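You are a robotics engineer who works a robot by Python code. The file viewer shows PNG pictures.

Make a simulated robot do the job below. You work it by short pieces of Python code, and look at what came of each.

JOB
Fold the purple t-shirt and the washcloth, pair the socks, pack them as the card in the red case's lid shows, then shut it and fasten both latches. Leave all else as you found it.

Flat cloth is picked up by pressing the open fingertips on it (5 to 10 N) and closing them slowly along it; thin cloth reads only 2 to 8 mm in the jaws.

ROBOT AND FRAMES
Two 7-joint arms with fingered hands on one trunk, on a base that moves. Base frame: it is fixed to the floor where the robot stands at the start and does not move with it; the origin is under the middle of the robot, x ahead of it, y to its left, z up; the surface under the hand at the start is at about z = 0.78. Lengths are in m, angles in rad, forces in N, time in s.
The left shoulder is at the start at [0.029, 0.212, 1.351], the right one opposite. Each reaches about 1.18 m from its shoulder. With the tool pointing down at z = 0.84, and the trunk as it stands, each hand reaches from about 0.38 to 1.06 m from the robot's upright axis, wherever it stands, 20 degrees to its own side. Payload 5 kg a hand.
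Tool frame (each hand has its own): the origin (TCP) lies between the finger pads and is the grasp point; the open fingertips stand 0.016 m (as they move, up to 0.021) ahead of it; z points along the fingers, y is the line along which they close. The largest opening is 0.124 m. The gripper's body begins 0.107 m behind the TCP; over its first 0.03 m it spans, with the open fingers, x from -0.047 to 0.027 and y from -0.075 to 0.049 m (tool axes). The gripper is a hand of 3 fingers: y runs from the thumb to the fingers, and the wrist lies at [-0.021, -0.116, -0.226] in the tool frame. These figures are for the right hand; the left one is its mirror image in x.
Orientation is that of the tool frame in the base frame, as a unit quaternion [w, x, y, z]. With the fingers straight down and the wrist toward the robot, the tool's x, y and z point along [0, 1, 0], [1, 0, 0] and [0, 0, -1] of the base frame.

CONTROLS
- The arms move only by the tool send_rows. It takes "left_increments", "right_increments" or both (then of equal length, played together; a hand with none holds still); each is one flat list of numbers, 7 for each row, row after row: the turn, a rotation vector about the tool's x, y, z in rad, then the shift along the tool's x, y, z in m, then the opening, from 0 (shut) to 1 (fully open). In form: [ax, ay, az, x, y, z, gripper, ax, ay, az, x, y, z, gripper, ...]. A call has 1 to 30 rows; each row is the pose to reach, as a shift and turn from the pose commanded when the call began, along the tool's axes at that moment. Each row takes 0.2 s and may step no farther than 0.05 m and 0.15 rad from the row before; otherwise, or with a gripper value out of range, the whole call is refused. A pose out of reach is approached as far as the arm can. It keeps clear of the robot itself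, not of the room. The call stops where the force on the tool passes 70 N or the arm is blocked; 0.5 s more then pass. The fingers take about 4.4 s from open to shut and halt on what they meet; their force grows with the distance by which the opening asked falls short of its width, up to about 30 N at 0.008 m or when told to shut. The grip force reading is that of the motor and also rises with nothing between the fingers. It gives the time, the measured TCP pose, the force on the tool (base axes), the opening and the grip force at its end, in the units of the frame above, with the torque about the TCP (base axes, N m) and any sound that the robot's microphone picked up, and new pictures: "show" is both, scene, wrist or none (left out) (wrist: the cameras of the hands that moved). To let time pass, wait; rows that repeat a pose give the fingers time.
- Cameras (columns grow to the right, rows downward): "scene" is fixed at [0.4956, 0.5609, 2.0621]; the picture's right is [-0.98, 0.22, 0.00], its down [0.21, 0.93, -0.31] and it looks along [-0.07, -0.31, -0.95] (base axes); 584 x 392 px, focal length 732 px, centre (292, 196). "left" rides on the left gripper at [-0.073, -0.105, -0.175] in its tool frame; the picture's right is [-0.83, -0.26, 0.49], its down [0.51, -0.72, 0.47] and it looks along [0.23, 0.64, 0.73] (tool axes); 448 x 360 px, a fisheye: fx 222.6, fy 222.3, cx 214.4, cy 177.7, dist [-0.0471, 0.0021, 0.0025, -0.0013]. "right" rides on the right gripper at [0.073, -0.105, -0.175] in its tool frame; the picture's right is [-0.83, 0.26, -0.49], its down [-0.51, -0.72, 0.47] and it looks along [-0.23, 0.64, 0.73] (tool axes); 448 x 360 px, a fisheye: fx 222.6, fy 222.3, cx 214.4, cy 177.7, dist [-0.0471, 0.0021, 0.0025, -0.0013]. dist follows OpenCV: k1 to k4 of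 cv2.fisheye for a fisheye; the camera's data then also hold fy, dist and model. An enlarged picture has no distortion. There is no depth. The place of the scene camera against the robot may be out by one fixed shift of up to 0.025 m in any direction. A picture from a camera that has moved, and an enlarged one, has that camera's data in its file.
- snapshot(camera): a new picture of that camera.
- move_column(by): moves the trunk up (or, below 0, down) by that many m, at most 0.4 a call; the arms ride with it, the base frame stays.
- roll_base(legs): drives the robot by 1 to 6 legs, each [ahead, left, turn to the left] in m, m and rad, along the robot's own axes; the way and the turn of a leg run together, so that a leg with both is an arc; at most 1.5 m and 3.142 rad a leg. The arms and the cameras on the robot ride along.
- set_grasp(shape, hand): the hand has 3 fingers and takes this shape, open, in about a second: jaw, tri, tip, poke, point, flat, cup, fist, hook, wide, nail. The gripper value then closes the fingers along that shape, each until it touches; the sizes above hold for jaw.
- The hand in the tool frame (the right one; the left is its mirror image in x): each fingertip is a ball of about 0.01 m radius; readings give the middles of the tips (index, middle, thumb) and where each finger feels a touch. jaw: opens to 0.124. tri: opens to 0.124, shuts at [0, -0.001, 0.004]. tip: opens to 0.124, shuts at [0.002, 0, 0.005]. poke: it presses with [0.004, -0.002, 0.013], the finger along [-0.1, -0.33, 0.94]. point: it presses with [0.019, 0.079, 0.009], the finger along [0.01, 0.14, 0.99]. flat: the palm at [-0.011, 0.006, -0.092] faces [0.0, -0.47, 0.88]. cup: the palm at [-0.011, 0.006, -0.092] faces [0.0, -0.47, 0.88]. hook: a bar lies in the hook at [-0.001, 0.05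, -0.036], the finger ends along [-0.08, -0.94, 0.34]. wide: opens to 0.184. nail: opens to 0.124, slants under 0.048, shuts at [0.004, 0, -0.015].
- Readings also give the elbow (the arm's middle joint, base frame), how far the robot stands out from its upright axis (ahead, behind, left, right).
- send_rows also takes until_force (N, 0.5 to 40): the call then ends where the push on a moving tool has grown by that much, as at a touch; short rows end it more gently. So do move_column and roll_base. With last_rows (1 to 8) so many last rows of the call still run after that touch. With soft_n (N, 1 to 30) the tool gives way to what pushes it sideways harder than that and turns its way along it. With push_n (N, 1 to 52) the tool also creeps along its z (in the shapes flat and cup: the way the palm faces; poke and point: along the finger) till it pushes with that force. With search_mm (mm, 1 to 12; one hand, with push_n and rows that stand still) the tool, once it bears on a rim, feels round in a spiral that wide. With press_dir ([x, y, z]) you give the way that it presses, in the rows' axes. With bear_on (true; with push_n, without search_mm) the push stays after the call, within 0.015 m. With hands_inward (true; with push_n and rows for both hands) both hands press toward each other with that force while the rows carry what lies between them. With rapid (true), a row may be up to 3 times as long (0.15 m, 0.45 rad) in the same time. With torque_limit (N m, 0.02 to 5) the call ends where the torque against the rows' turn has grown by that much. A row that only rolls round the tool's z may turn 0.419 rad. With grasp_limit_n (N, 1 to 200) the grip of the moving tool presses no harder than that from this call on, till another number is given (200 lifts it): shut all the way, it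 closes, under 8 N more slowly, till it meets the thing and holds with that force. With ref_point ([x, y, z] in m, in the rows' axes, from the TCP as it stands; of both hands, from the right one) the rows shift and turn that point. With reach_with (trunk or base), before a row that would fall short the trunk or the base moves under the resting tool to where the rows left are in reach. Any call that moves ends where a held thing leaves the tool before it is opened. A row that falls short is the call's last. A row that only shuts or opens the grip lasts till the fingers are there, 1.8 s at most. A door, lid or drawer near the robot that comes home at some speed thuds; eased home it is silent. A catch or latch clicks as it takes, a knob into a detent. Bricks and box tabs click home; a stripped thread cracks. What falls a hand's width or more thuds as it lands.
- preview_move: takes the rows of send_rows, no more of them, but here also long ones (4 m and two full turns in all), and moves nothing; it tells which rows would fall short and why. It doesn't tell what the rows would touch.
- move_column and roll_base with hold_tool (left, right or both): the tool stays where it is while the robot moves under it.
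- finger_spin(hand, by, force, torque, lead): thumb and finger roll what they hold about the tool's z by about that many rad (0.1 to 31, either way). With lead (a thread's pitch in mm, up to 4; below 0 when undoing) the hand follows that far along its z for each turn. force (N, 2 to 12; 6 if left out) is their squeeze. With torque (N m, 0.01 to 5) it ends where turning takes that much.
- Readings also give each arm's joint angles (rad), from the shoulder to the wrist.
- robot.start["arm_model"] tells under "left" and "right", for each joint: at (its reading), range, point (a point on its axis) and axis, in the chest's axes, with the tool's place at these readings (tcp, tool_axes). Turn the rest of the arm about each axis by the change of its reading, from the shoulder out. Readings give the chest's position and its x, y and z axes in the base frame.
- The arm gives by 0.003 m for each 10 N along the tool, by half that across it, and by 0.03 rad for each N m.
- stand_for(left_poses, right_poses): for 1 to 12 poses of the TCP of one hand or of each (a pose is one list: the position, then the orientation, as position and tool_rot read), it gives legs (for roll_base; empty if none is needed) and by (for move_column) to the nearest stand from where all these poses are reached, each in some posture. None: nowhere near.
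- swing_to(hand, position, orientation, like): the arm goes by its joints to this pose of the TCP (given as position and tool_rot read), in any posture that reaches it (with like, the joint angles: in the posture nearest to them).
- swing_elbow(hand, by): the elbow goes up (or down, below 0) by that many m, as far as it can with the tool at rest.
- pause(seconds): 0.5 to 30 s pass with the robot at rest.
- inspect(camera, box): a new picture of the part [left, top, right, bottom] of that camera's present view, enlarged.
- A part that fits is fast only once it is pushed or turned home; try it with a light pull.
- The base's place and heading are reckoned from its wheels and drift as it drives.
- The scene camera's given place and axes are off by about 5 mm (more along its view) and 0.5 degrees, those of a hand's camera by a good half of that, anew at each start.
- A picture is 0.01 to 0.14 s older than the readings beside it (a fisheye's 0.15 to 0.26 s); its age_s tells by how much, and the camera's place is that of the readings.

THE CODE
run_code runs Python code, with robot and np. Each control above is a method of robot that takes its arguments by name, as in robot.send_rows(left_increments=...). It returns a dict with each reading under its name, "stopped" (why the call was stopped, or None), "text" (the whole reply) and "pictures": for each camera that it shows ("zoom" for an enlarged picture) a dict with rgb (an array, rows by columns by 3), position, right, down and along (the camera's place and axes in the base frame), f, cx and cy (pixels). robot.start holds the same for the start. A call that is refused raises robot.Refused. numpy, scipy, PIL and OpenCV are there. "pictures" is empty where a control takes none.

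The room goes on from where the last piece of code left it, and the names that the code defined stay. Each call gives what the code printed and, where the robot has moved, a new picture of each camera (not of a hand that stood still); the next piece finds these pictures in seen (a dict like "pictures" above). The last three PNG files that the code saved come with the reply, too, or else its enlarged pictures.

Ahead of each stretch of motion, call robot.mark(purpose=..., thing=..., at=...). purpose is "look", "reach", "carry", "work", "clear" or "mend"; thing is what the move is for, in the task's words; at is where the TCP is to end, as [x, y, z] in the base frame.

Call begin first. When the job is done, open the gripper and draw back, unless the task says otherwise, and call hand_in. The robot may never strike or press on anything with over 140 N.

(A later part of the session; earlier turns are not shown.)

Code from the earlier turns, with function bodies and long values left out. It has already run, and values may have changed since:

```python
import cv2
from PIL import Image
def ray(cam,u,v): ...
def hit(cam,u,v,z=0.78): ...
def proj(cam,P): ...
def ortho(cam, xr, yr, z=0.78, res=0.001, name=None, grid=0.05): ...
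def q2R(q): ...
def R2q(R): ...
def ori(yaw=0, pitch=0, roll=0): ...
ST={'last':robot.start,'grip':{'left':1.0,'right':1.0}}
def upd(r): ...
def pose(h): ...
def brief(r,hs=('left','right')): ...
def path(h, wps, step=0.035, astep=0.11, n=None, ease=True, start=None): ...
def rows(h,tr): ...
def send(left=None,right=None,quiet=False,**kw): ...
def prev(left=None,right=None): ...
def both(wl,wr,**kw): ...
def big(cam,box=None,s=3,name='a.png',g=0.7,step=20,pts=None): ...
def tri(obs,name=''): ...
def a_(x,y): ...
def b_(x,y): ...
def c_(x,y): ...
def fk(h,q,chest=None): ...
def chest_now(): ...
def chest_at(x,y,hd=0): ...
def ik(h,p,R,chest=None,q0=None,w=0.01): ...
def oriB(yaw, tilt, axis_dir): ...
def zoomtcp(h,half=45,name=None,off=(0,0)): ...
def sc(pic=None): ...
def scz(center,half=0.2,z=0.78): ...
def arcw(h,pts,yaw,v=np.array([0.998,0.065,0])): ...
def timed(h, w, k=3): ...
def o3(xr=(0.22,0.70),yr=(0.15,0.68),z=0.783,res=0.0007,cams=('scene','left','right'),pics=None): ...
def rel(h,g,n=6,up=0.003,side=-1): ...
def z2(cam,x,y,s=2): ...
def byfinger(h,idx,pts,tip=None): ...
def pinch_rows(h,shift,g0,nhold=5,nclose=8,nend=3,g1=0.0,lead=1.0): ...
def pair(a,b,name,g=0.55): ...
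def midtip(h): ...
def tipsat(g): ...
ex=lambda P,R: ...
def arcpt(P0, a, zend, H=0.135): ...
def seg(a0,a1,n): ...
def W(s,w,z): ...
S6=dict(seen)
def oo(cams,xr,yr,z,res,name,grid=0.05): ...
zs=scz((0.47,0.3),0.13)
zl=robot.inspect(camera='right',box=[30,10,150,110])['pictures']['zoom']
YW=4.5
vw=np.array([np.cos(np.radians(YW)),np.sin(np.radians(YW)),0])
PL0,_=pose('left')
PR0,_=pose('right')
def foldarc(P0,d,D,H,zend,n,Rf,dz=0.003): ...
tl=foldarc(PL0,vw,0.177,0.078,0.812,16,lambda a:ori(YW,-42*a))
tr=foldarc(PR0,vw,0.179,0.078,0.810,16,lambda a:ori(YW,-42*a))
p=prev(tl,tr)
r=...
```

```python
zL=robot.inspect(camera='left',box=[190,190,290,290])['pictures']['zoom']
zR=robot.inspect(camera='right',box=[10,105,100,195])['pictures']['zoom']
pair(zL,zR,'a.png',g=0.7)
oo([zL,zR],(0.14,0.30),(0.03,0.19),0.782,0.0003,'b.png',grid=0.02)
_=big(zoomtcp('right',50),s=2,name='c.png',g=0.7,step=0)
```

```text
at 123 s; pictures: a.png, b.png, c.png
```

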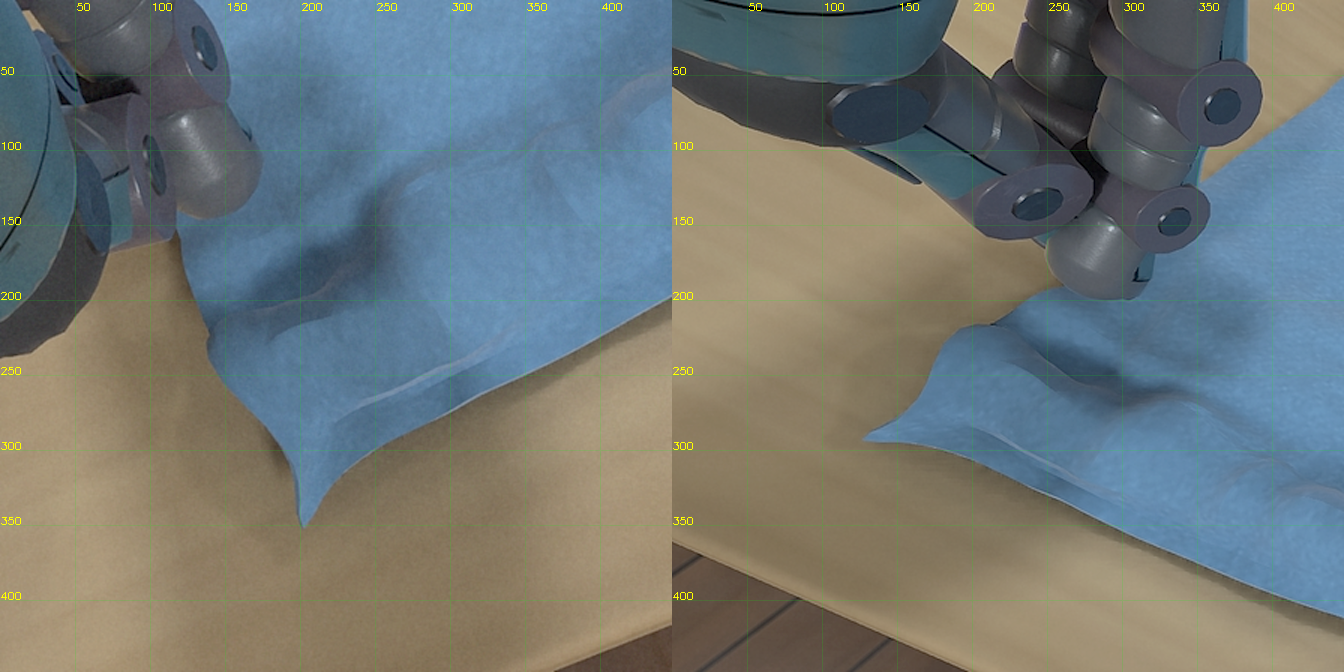

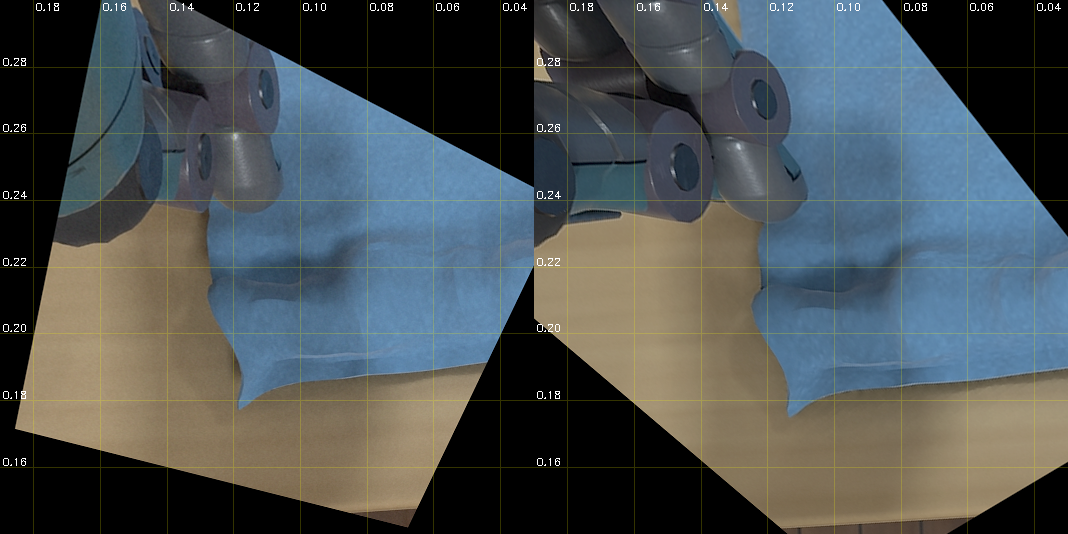

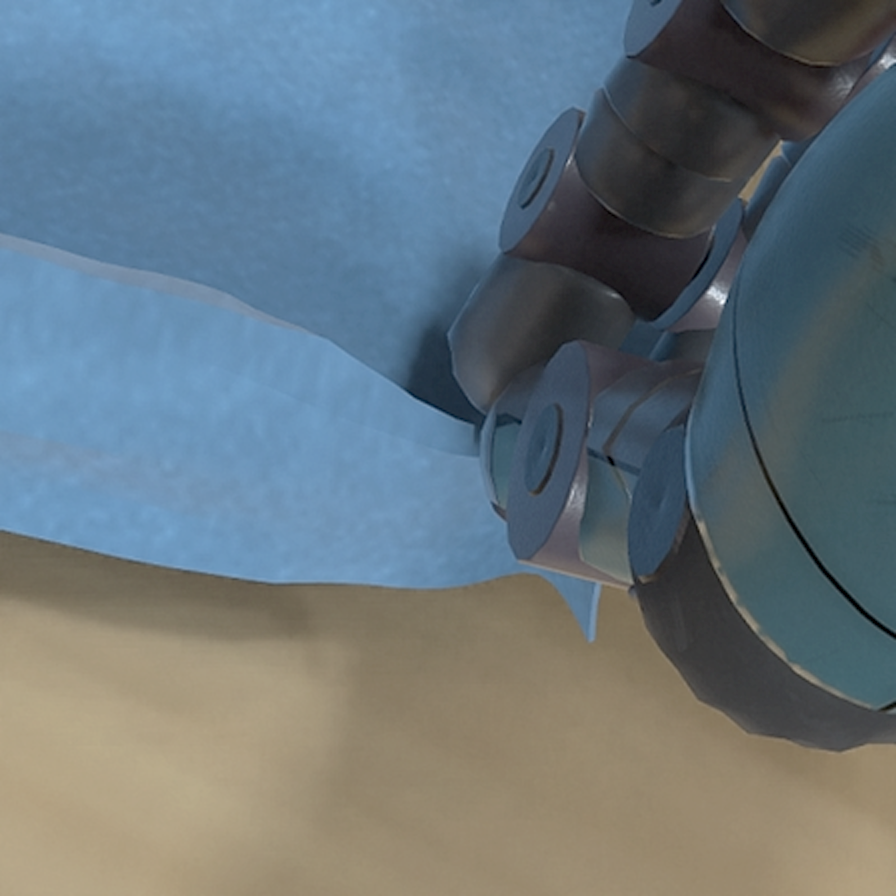

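```python
tl=timed('left',[([0.220,0.103,0.822],ori(0),0.28),([0.217,0.098,0.818],ori(-3),0.28),([0.217,0.098,0.804],ori(-3),0.28)],[4,2,3])
p=prev(left=tl)
if 'every row' in p['text']:
    robot.mark(purpose='mend',thing='washcloth, pinch the slipped corner again',at=[0.217,0.098,0.797])
    r=send(left=tl)
    r=send(left=pinch_rows('left',np.array([0.013,0,0]),0.28,nclose=9),push_n=7,show='both')
    print(r['left_fingertips'])
    zL=zoomtcp('left',50); zR=robot.inspect(camera='right',box=[10,105,100,195])['pictures']['zoom']
    pair(zL,zR,'a.png',g=0.7)
    oo([r['pictures']['left'],sc(r['pictures']['scene'])],(0.14,0.52),(-0.19,0.19),0.779,0.0007,'b.png')
```

```text
every row is in reach
left fingertips at the last pose, as now bent (base frame): [[0.217, 0.088, 0.802], [0.226, 0.115, 0.8], [0.223, 0.101, 0.807]]
t 125.2 stopped None
  left [0.2166 0.098  0.8041] y [ 1.   -0.05  0.  ] z [ 0.  0. -1.] F [0.0, -0.1, -0.2] gap 0.0337 gf 0.0
   > left joints allow a turn about the tool's z of: [4.538, -0.698]
t 129.0 stopped None
  left [0.2297 0.0964 0.7975] y [ 1.   -0.05  0.01] z [ 0.01 -0.   -1.  ] F [-0.7, -2.2, 6.8] gap 0.0033 gf 30.2
   > left_mean force: [-1.04, 0.57, 8.0]
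   > right_mean force: [0.07, -0.08, 0.14]
   > left joints allow a turn about the tool's z of: [4.712, -0.698]
[[-0.0043, 0.0106, 0.0037], [0.0149, 0.0051, 0.0021], [0.0006, -0.0024, -0.0007]]
at 129 s; pictures: scene, left, a.png, b.png
```

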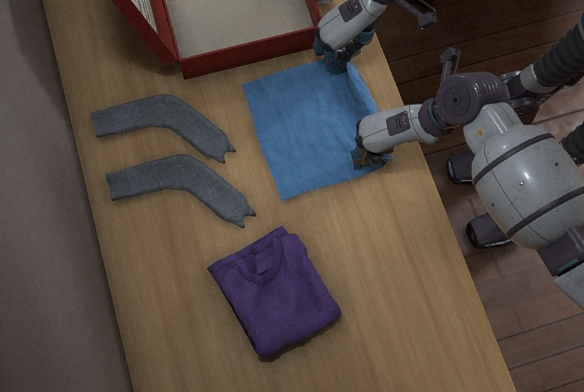

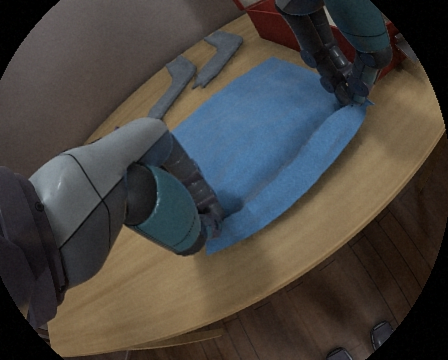

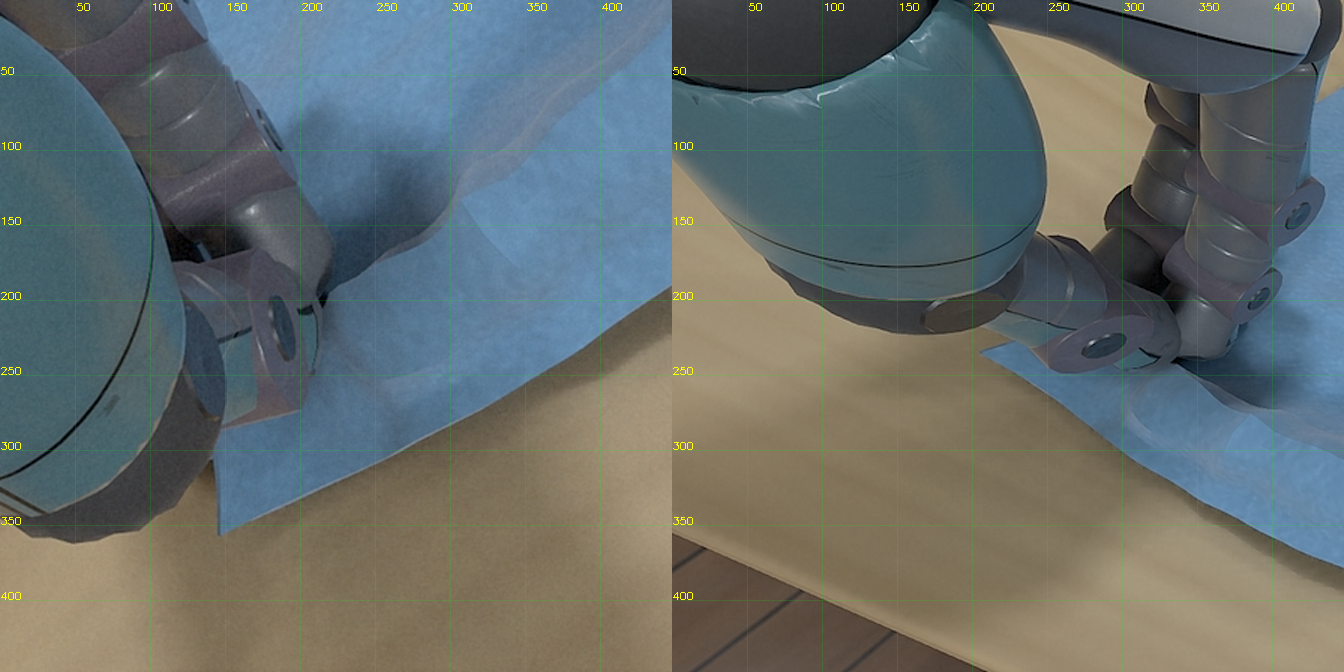

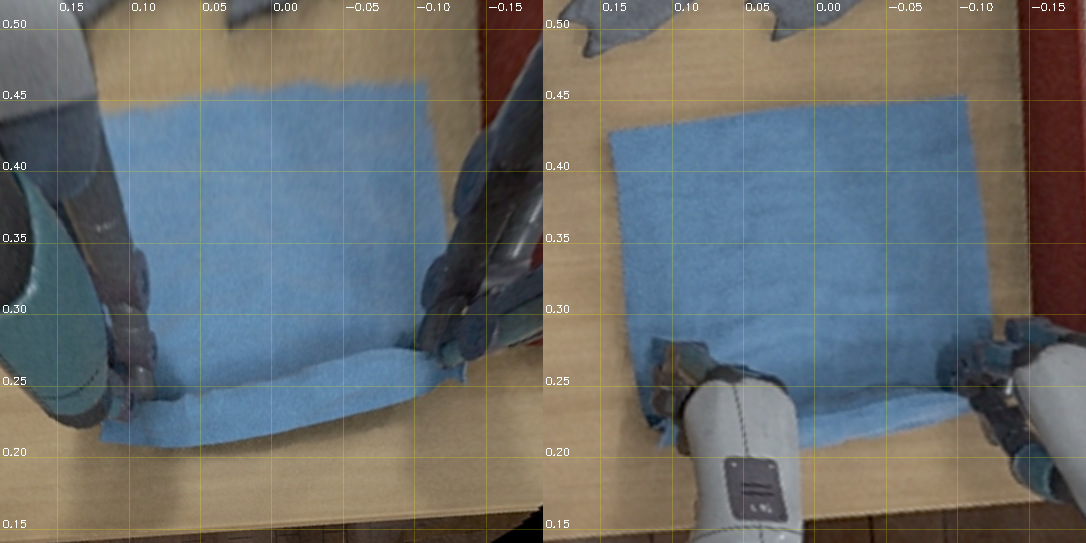

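```python
wl=[([0.236,0.097,0.828],ori(-3,-7),0),([0.268,0.099,0.862],ori(-2,-15),0),([0.312,0.103,0.873],ori(0,-24),0),([0.360,0.107,0.853],ori(1,-33),0),([0.385,0.110,0.816],ori(2,-42),0)]
wr=[([0.246,-0.095,0.830],ori(YW,-7),0),([0.280,-0.092,0.866],ori(YW,-15),0),([0.330,-0.088,0.878],ori(YW,-24),0),([0.385,-0.084,0.854],ori(YW,-33),0),([0.414,-0.082,0.811],ori(YW,-42),0)]
k=[4,3,3,3,4]; tl=timed('left',wl,k);tr=timed('right',wr,k)
p=prev(tl,tr)
if 'every row' in p['text']:
    robot.mark(purpose='work',thing='washcloth, fold in half',at=list(tr[-1][0]))
    r=send(tl,tr,show='both')
    oo([r['pictures']['left'],r['pictures']['right'],sc(r['pictures']['scene'])],(0.22,0.52),(-0.19,0.19),0.781,0.0007,'b.png')
```

```text
every row is in reach
left fingertips at the last pose, as now bent (base frame): [[0.39, 0.108, 0.802], [0.387, 0.126, 0.807], [0.384, 0.113, 0.813]]
right fingertips at the last pose, as now bent (base frame): [[0.418, -0.074, 0.802], [0.419, -0.097, 0.804], [0.413, -0.083, 0.812]]
t 130.2 stopped stopped in row 4 (left hand): the held thing left the tool; the commanded pose is now the measured one
  left [0.2338 0.0981 0.8157] y [ 0.99 -0.05 -0.09] z [-0.09  0.01 -1.  ] F [0.3, 0.3, -0.4] gap 0.0 gf 0.0
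  right [ 0.2446 -0.095   0.8273] y [ 0.99  0.08 -0.12] z [-0.12 -0.01 -0.99] F [0.1, 0.1, -0.3] gap 0.003 gf 29.5
   > left joints allow a turn about the tool's z of: [4.363, -0.698]
   > right joints allow a turn about the tool's z of: [1.047, -4.189]
   > stopped in row 4 (left hand): the held thing left the tool; the commanded pose is now the measured one
at 130 s; pictures: scene, right, left, b.png
```

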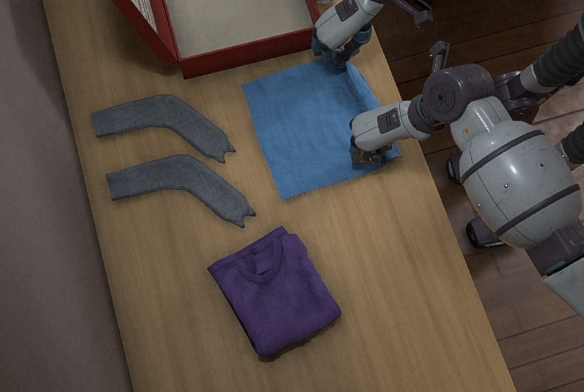

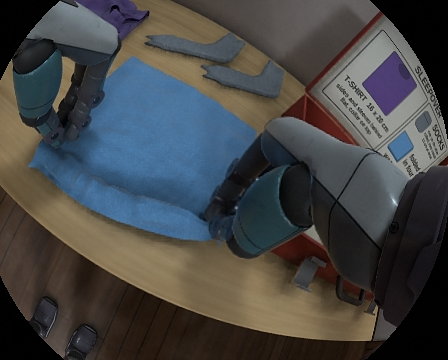

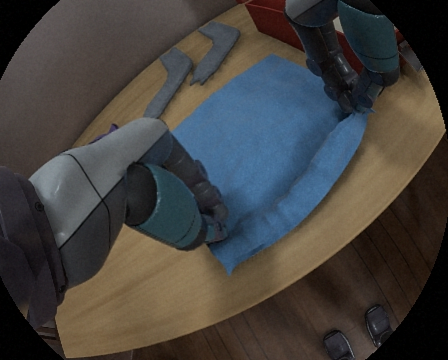

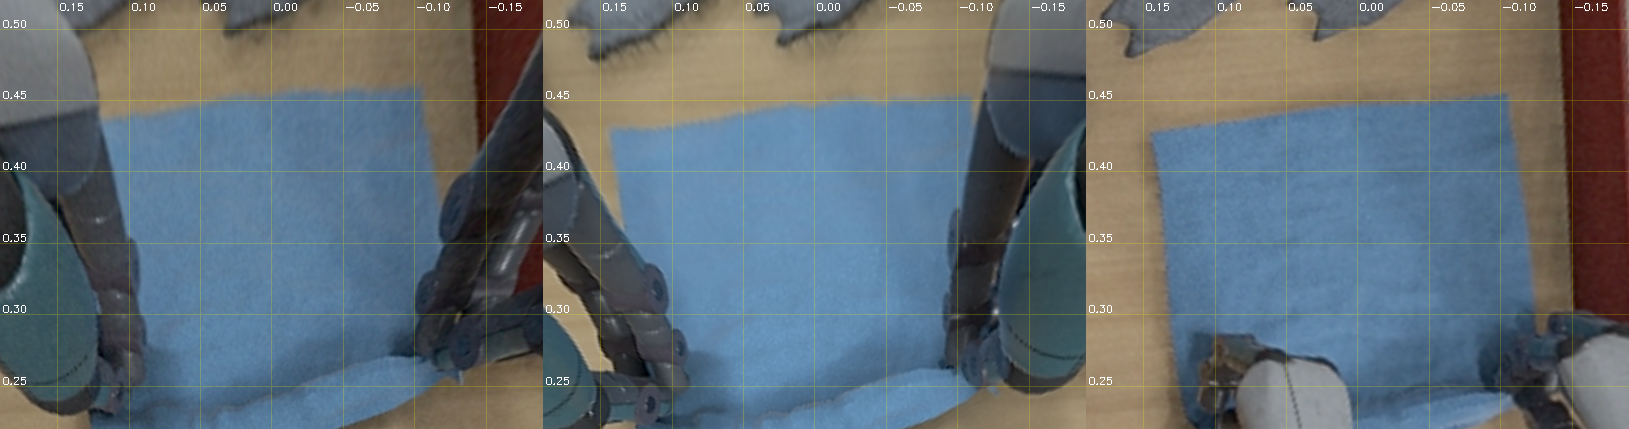

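```python
print(ST['last']['text'])
zL=zoomtcp('left',50); zR=robot.inspect(camera='right',box=[10,105,100,195])['pictures']['zoom']
pair(zL,zR,'a.png',g=0.7)
zL=robot.inspect(camera='left',box=[190,190,290,290])['pictures']['zoom']
oo([zL,zR],(0.14,0.30),(0.03,0.19),0.782,0.0003,'b.png',grid=0.02)
```

```text
time: 130.2
left_position: [0.2338, 0.0981, 0.8157]
left_tool_rot: [-0.035, 0.725, 0.687, -0.032]
left_force: [0.3, 0.3, -0.4]
left_ft_torque: [-0.06, 0.02, -0.04]
left_finger_gap: 0.0
left_grasp_force: 0.0
left_shape: jaw
left_fingertips: [[-0.0093, 0.0098, 0.0054], [0.015, 0.007, 0.0049], [0.0003, -0.0074, 0.0038]]
left_joint angles: [0.867, 0.775, -1.276, 2.192, 0.288, -1.436, 1.276]
left_elbow: [-0.0011, 0.5431, 1.06]
right_position: [0.2446, -0.095, 0.8273]
right_tool_rot: [-0.041, 0.675, 0.735, -0.042]
right_force: [0.1, 0.1, -0.3]
right_ft_torque: [0.0, -0.01, -0.01]
right_finger_gap: 0.003
right_grasp_force: 29.5
right_shape: jaw
right_fingertips: [[0.0068, 0.009, 0.0039], [-0.0159, 0.0071, 0.0024], [-0.0005, -0.0019, 0.0008]]
right_joint angles: [0.532, 0.712, -0.813, 2.199, 0.298, -1.463, 0.906]
right_elbow: [-0.0931, -0.4829, 0.994]
left joints allow a turn about the tool's z of: [4.363, -0.698]
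right joints allow a turn about the tool's z of: [1.047, -4.189]
trunk travel left (down, up): [-0.533, 0.03]
robot x, y, heading: [-0.2579, 0.0205, -0.002]
stands out: [0.57, 0.26, 0.61, 0.6]
chest position: [-0.245, 0.0221, 1.3551]
chest axes: [[0.9715, -0.0019, -0.2369], [0.002, 1.0, 0.0], [0.2369, -0.0005, 0.9715]]
stopped in row 4 (left hand): the held thing left the tool; the commanded pose is now the measured one
at 134 s; pictures: a.png, b.png
```

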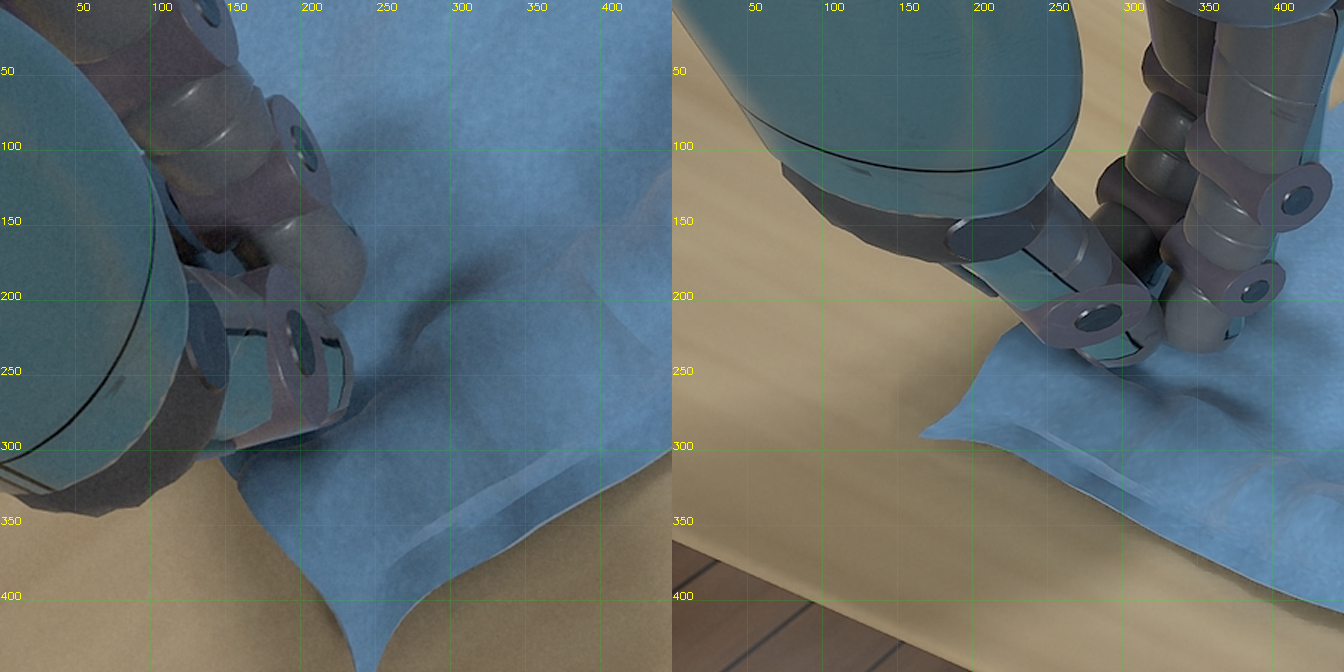

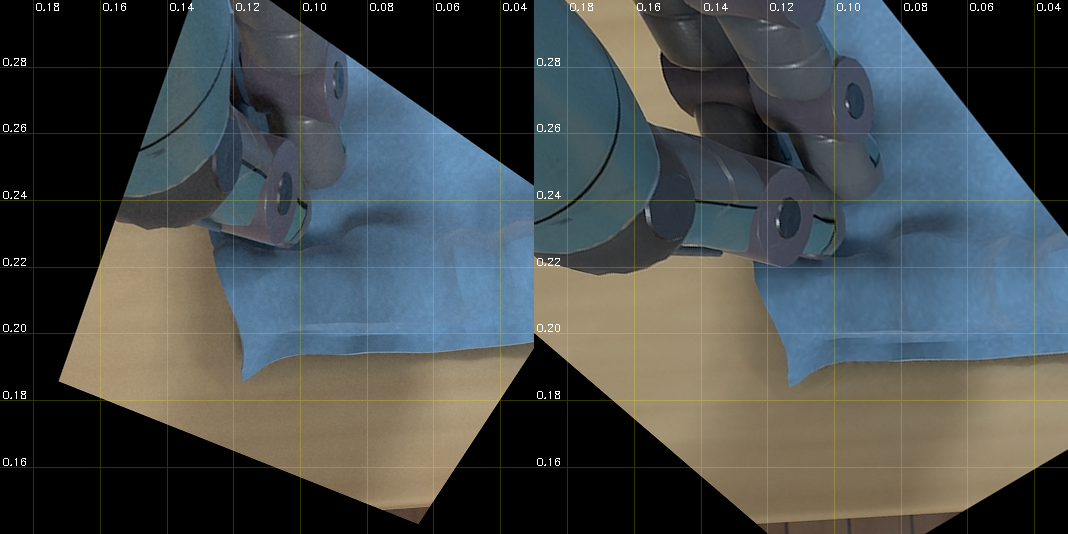

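```python
tl=timed('left',[([0.236,0.096,0.816],ori(-3,-1),0.41),([0.236,0.095,0.814],ori(-3,1),0.41),([0.236,0.095,0.803],ori(-3,1),0.41)],[6,3,2])
p=prev(left=tl)
if 'every row' in p['text']:
    robot.mark(purpose='mend',thing='washcloth, pinch the slipped corner again',at=[0.236,0.095,0.797])
    r=send(left=tl)
    r=send(left=pinch_rows('left',np.array([0.010,0,0]),0.41,nclose=18),push_n=8,grasp_limit_n=15,show='both')
    print(r['left_fingertips'])
    zL=zoomtcp('left',50); zR=robot.inspect(camera='right',box=[15,100,105,190])['pictures']['zoom']
    pair(zL,zR,'a.png',g=0.7)
    oo([r['pictures']['left'],sc(r['pictures']['scene'])],(0.14,0.52),(-0.19,0.19),0.779,0.0007,'b.png')
```

```text
every row is in reach
left fingertips at the last pose, as now bent (base frame): [[0.243, 0.086, 0.798], [0.242, 0.11, 0.798], [0.228, 0.095, 0.799]]
t 138.3 stopped None
  left [0.2355 0.0953 0.8034] y [ 1.   -0.05  0.02] z [ 0.02 -0.   -1.  ] F [0.3, 0.1, 0.0] gap 0.0477 gf 0.1
   > left joints allow a turn about the tool's z of: [4.712, -0.698]
t 147.3 stopped None
  left [0.2458 0.0942 0.7974] y [ 1.   -0.05  0.02] z [ 0.02 -0.   -1.  ] F [-1.7, 1.0, 7.0] gap 0.0089 gf 14.6
   > left_mean force: [-2.16, 0.86, 8.81]
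   > right_mean force: [0.02, -0.08, 0.1]
   > left joints allow a turn about the tool's z of: [4.712, -0.698]
[[-0.0089, 0.0105, 0.0041], [0.0163, 0.0111, 0.0031], [-0.0004, -0.0068, 0.0008]]
at 147 s; pictures: scene, left, a.png, b.png
```

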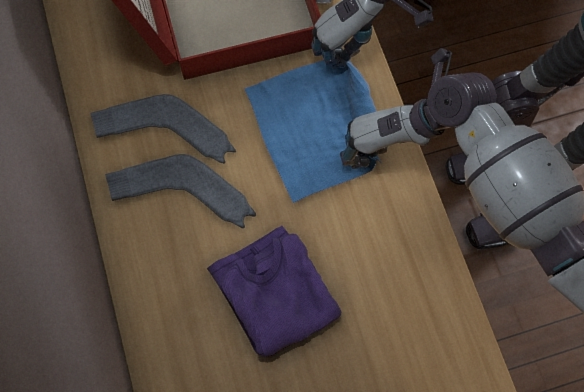

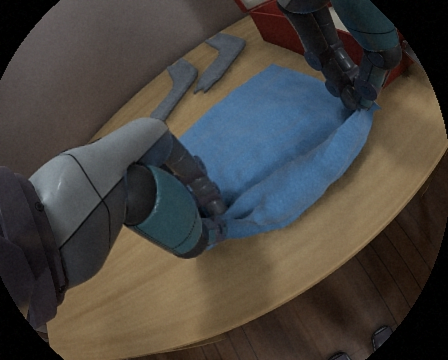

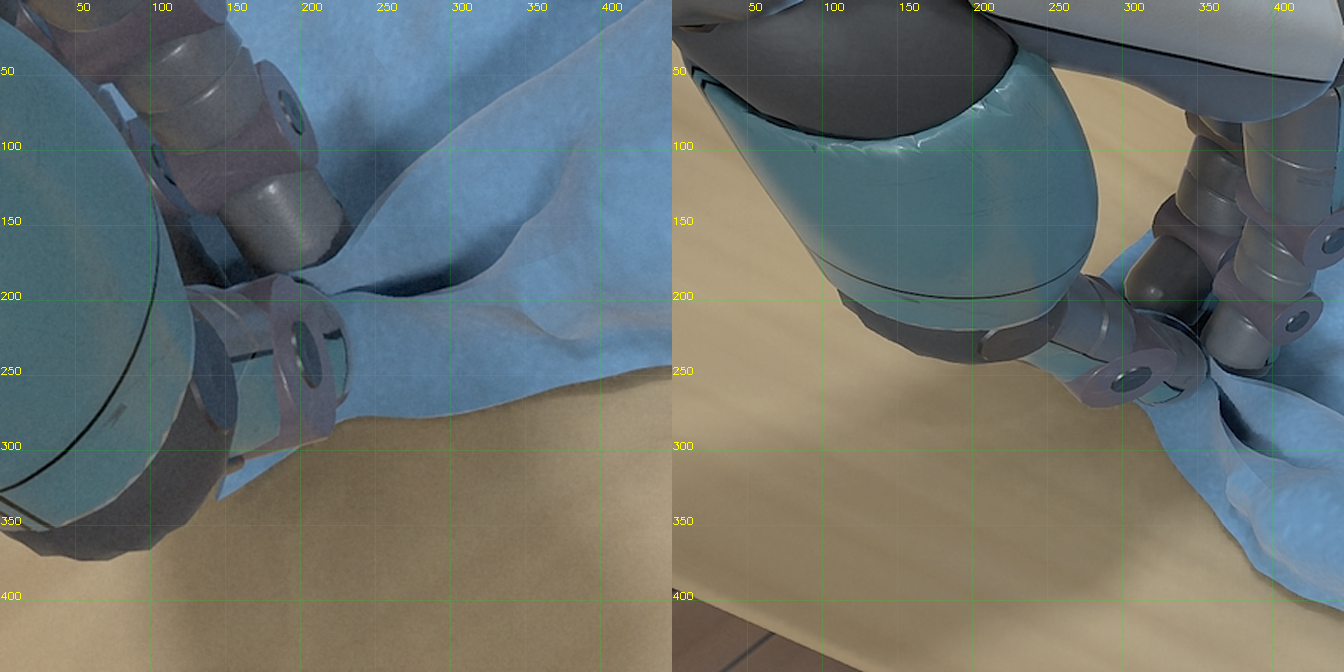

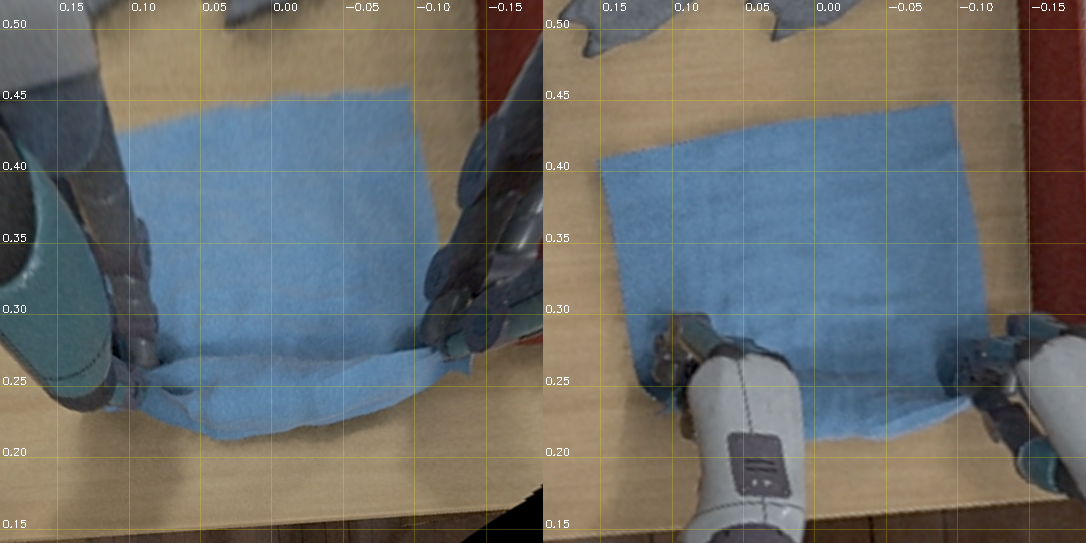

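```python
wl=[([0.249,0.095,0.822],ori(-2,-7),0),([0.266,0.098,0.841],ori(0,-15),0),([0.292,0.102,0.847],ori(1,-24),0),([0.322,0.107,0.837],ori(3,-33),0),([0.340,0.109,0.817],ori(5,-42),0)]
wr=[([0.250,-0.094,0.836],ori(5,-9),0),([0.282,-0.090,0.864],ori(6,-17),0),([0.330,-0.085,0.874],ori(7,-25),0),([0.383,-0.079,0.852],ori(8,-33),0),([0.410,-0.075,0.811],ori(8,-42),0)]
k=[4,3,3,3,4]; tl=timed('left',wl,k);tr=timed('right',wr,k)
p=prev(tl,tr)
if 'every row' in p['text']:
    robot.mark(purpose='work',thing='washcloth, fold in half',at=list(tr[-1][0]))
    r=send(tl,tr,show='both')
    oo([r['pictures']['left'],r['pictures']['right'],sc(r['pictures']['scene'])],(0.22,0.52),(-0.19,0.19),0.781,0.0007,'b.png')
```

```text
every row is in reach
left fingertips at the last pose, as now bent (base frame): [[0.347, 0.101, 0.803], [0.345, 0.126, 0.804], [0.335, 0.108, 0.817]]
right fingertips at the last pose, as now bent (base frame): [[0.413, -0.067, 0.802], [0.416, -0.09, 0.804], [0.409, -0.076, 0.812]]
t 151.2 stopped None
  left [0.34   0.1094 0.8145] y [ 0.74  0.07 -0.67] z [-0.66 -0.06 -0.75] F [0.4, -0.4, -0.1] gap 0.0089 gf 14.9
  right [ 0.4104 -0.0747  0.8111] y [ 0.74  0.1  -0.67] z [-0.66 -0.09 -0.75] F [-0.1, -0.2, 0.5] gap 0.003 gf 30.0
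   > left joints allow a turn about the tool's z of: [2.269, -0.698]
   > right joints allow a turn about the tool's z of: [1.571, -1.745]
at 151 s; pictures: scene, right, left, b.png
```

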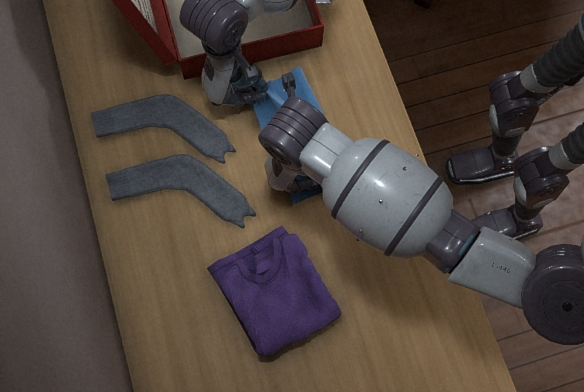

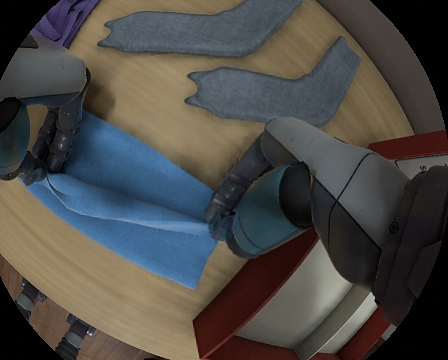

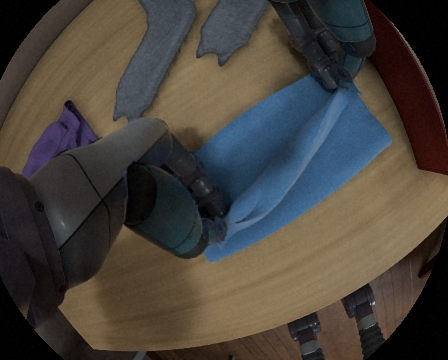

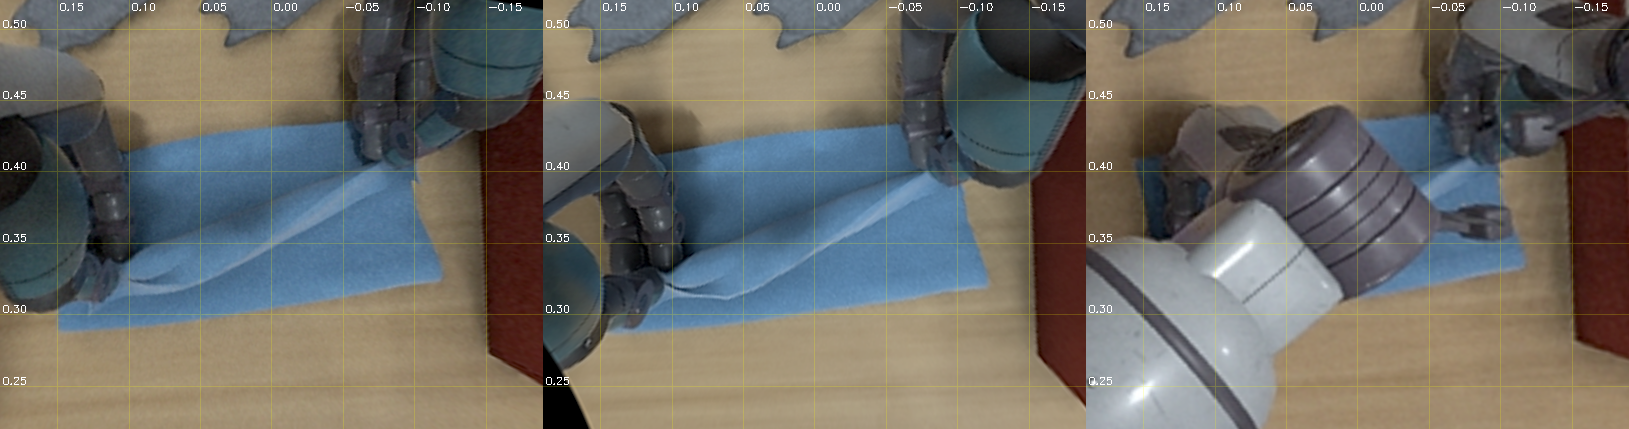

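```python
robot.mark(purpose='clear',thing='washcloth',at=[0.393,-0.077,0.83])
r=send(rel('left',0.42,9),rel('right',0.42,9),show='both')
zl=robot.inspect(camera='left',box=[280,40,400,160])['pictures']['zoom']
zr=robot.inspect(camera='right',box=[0,100,120,220])['pictures']['zoom']
zL=zoomtcp('left',70); zR=zoomtcp('right',70)
pair(zl,zR,'a.png',g=0.8);pair(zr,zL,'b.png',g=0.8)
oo([r['pictures']['left'],r['pictures']['right']],(0.22,0.52),(-0.19,0.19),0.785,0.0006,'c.png')
for h in ('left','right'):
    p,R=pose(h); print(h,[p+R.apply(t) for t in ST['last'][h+'_fingertips']])
```

```text
t 153.7 stopped None
  left [0.3223 0.1079 0.8326] y [ 0.74  0.07 -0.66] z [-0.66 -0.06 -0.75] F [0.3, -0.1, -0.6] gap 0.0496 gf 0.1
  right [ 0.3923 -0.0773  0.8298] y [ 0.74  0.1  -0.67] z [-0.66 -0.09 -0.75] F [0.0, 0.0, 0.1] gap 0.0485 gf 0.1
   > left joints allow a turn about the tool's z of: [2.618, -0.698]
   > right joints allow a turn about the tool's z of: [1.92, -1.745]
left [array([0.3463, 0.1011, 0.8055]), array([0.3437, 0.126 , 0.8062]), array([0.2936, 0.1057, 0.8541])]
right [array([ 0.4137, -0.0652,  0.8031]), array([ 0.4174, -0.0901,  0.8034]), array([ 0.3629, -0.0826,  0.8504])]
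at 154 s; pictures: scene, right, left, a.png, b.png, c.png
```

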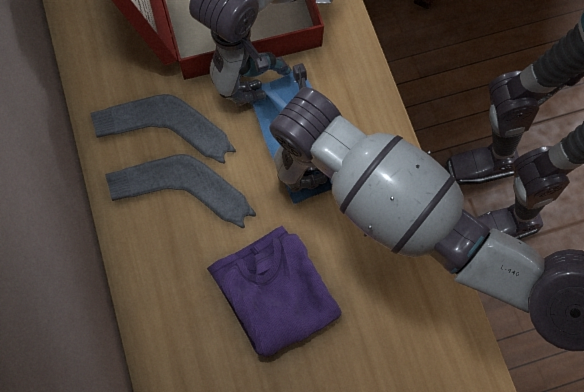

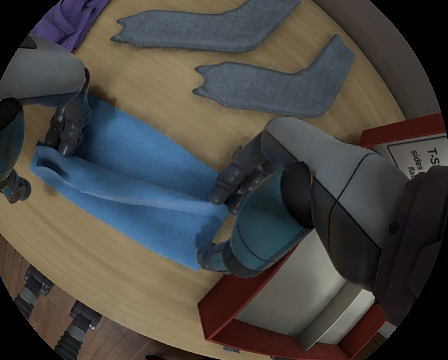

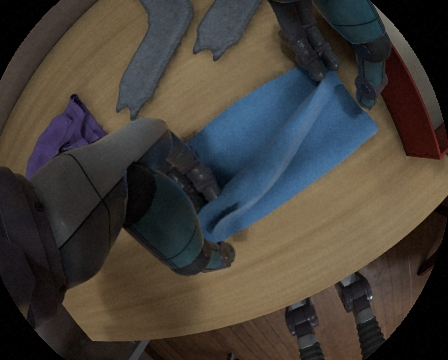

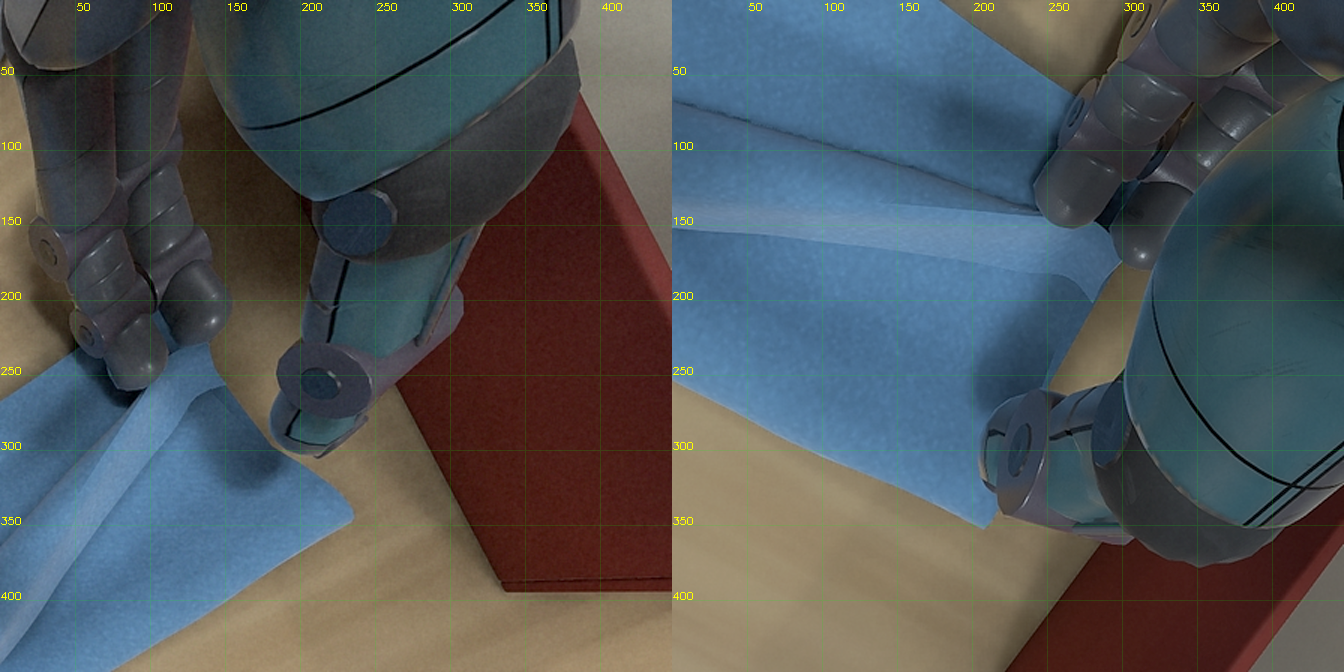

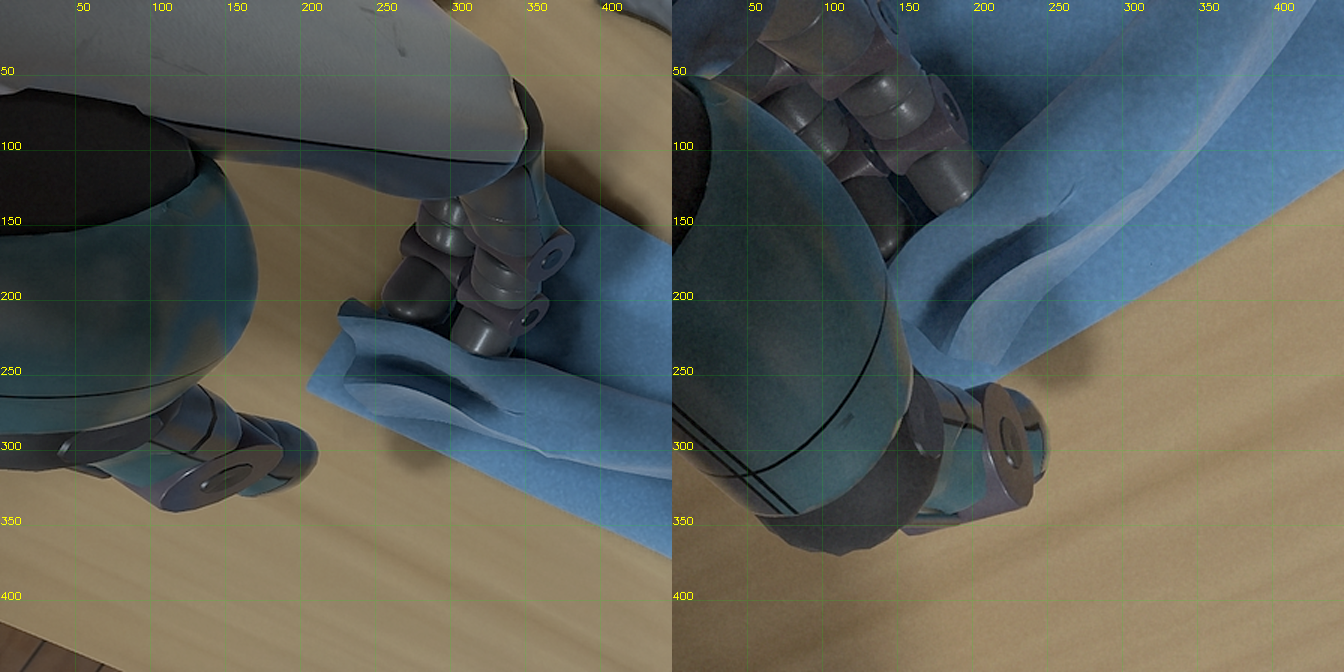

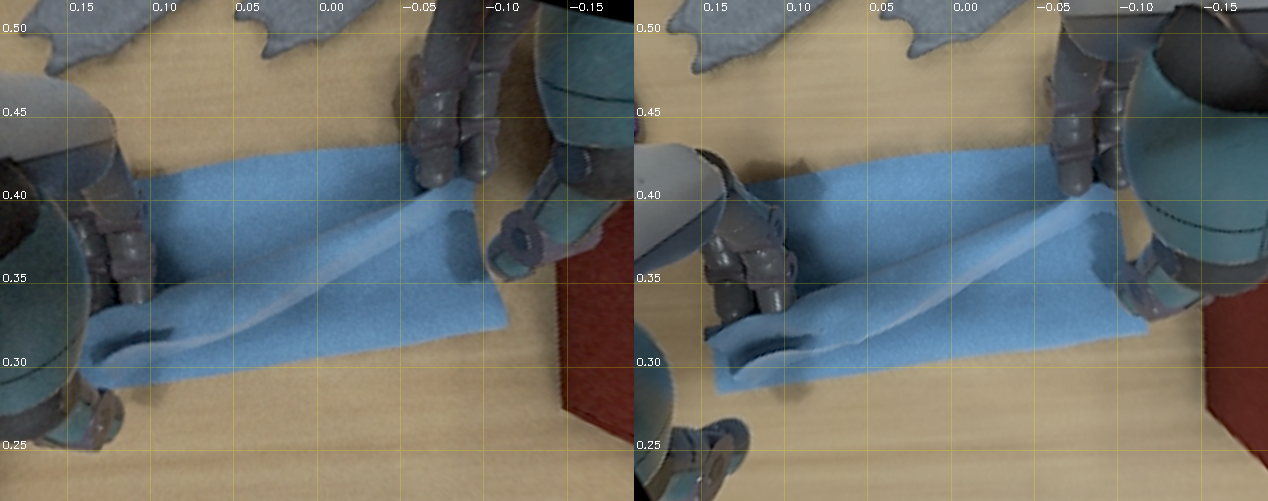

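```python
zr=robot.inspect(camera='right',box=[22,135,82,195])['pictures']['zoom']
zL=robot.inspect(camera='left',box=[190,190,255,255])['pictures']['zoom']
def enh(c,name,s=2):
    c=dict(c); im=c['rgb'].astype(float); g=im[...,2]*0.5+im[...,1]*0.5
    g=cv2.createCLAHE(clipLimit=4,tileGridSize=(4,4)).apply(cv2.GaussianBlur(g,(0,0),1).astype(np.uint8))
    c['rgb']=np.clip(im*(g/(im[...,2]*0.5+im[...,1]*0.5+1))[...,None],0,255); big(c,s=s,name=name,g=0.9,step=50)
enh(zr,'a.png');enh(zL,'b.png')
```

```text
at 154 s; pictures: a.png, b.png
```

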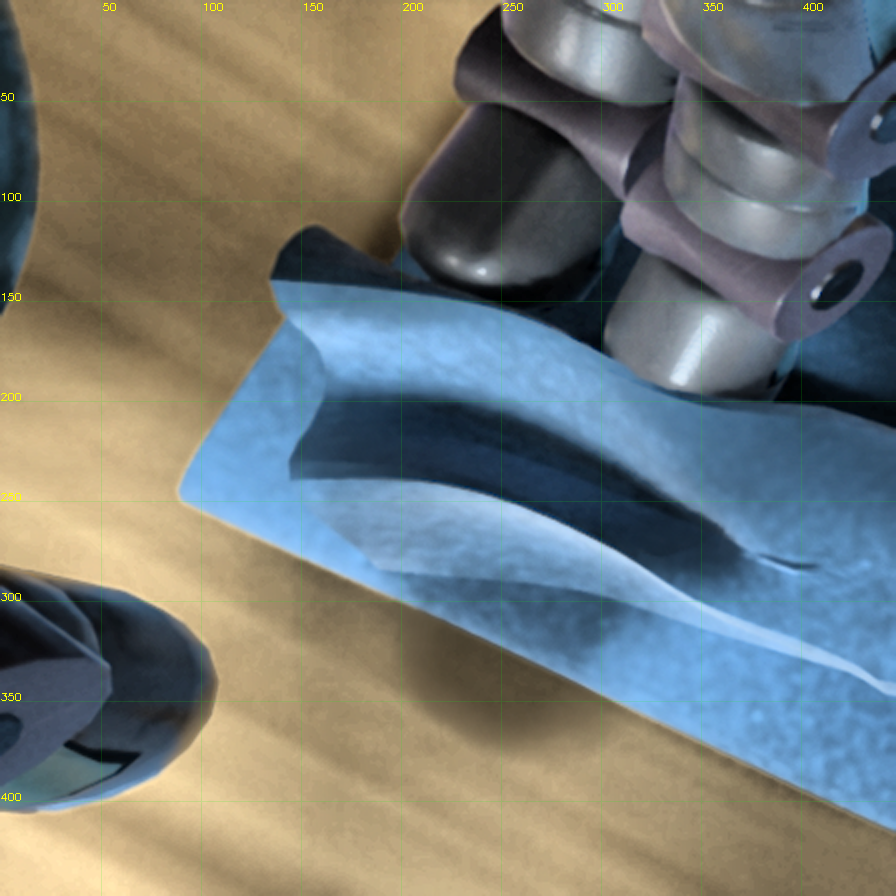

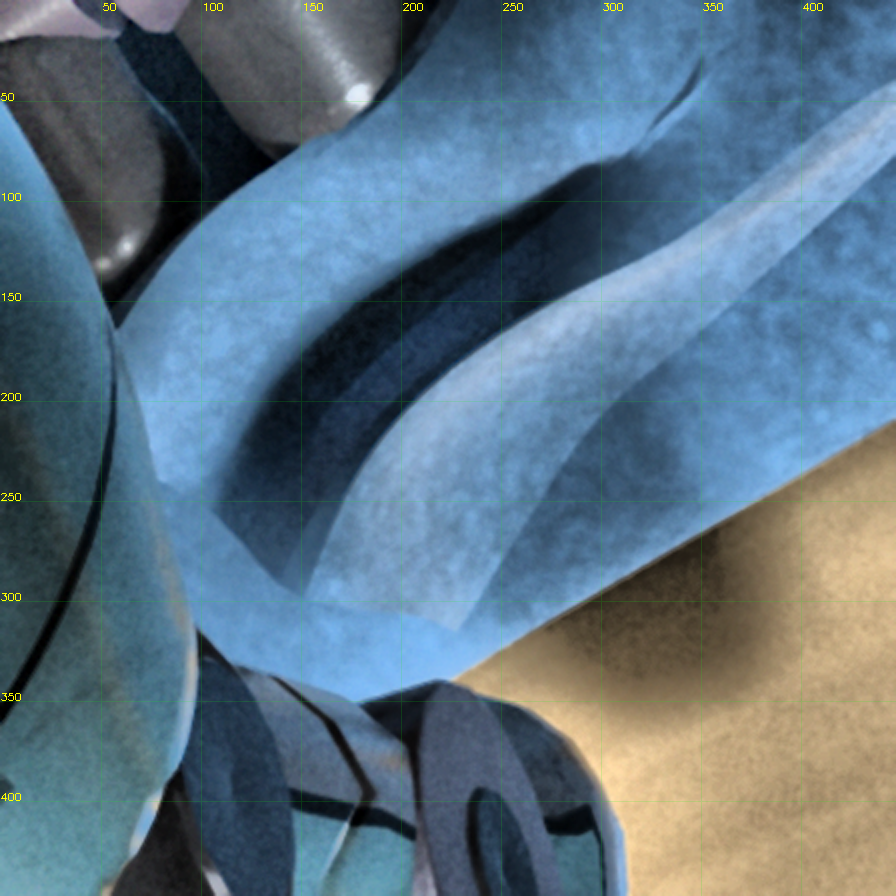

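```python
tri([z2(zr,378,568),z2(zL,457,630)],'corner')
tri([z2(zr,290,480),z2(zL,308,595)],'ridge2 end')
tri([z2(zr,326,385),z2(zL,210,512)],'valley end')
tri([z2(zr,812,568),z2(zL,698,70)],'crease')
tri([z2(zl,224,385,1.5),z2(zR,1093-672,300,1.5)],'right corner')
tri([z2(zl,353,517,1.5),z2(zR,986-672,528,1.5)],'right apex')
# edge heights along the cloth: intersect left-camera rays with the right camera's edge curve
edgeR=np.array([(378,568),(460,575),(560,588),(640,600),(720,628),(820,663),(890,695)],float)
from scipy.interpolate import interp1d
fR=interp1d(edgeR[:,0],edgeR[:,1],fill_value='extrapolate')
for x,y in [(457,630),(520,520),(600,410),(700,325),(800,235)]:
    best=None
    for z in np.arange(0.775,0.83,0.0005):
        P=hit(zL,x/2-.5,y/2-.5,z); uv=(proj(zr,P)[0]+.5)*2; e=abs(uv[1]-fR(uv[0]))
        if best is None or e<best[0]: best=(e,P)
    print(best)
```

```text
corner [0.2862 0.1215 0.7766] [1.8 1.8]
ridge2 end [0.3007 0.1256 0.7973] [1.7 1.7]
valley end [0.3088 0.1345 0.7874] [1.4 1.4]
crease [0.3281 0.0735 0.795 ] [2.2 2.2]
right corner [ 0.3922 -0.1012  0.7768] [2.9 2.9]
right apex [ 0.3232 -0.1153  0.7874] [2.8 2.8]
(np.float64(0.07500526149749476), array([0.2956, 0.114 , 0.804 ]))
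(np.float64(0.040195892317228754), array([0.3033, 0.1035, 0.808 ]))
(np.float64(0.1464128500855395), array([0.3082, 0.094 , 0.8045]))
(np.float64(0.07392392373765233), array([0.3073, 0.0866, 0.7875]))
(np.float64(0.15815913979020024), array([0.3118, 0.0746, 0.7905]))
at 154 s; pictures: none, as the robot has not moved
```

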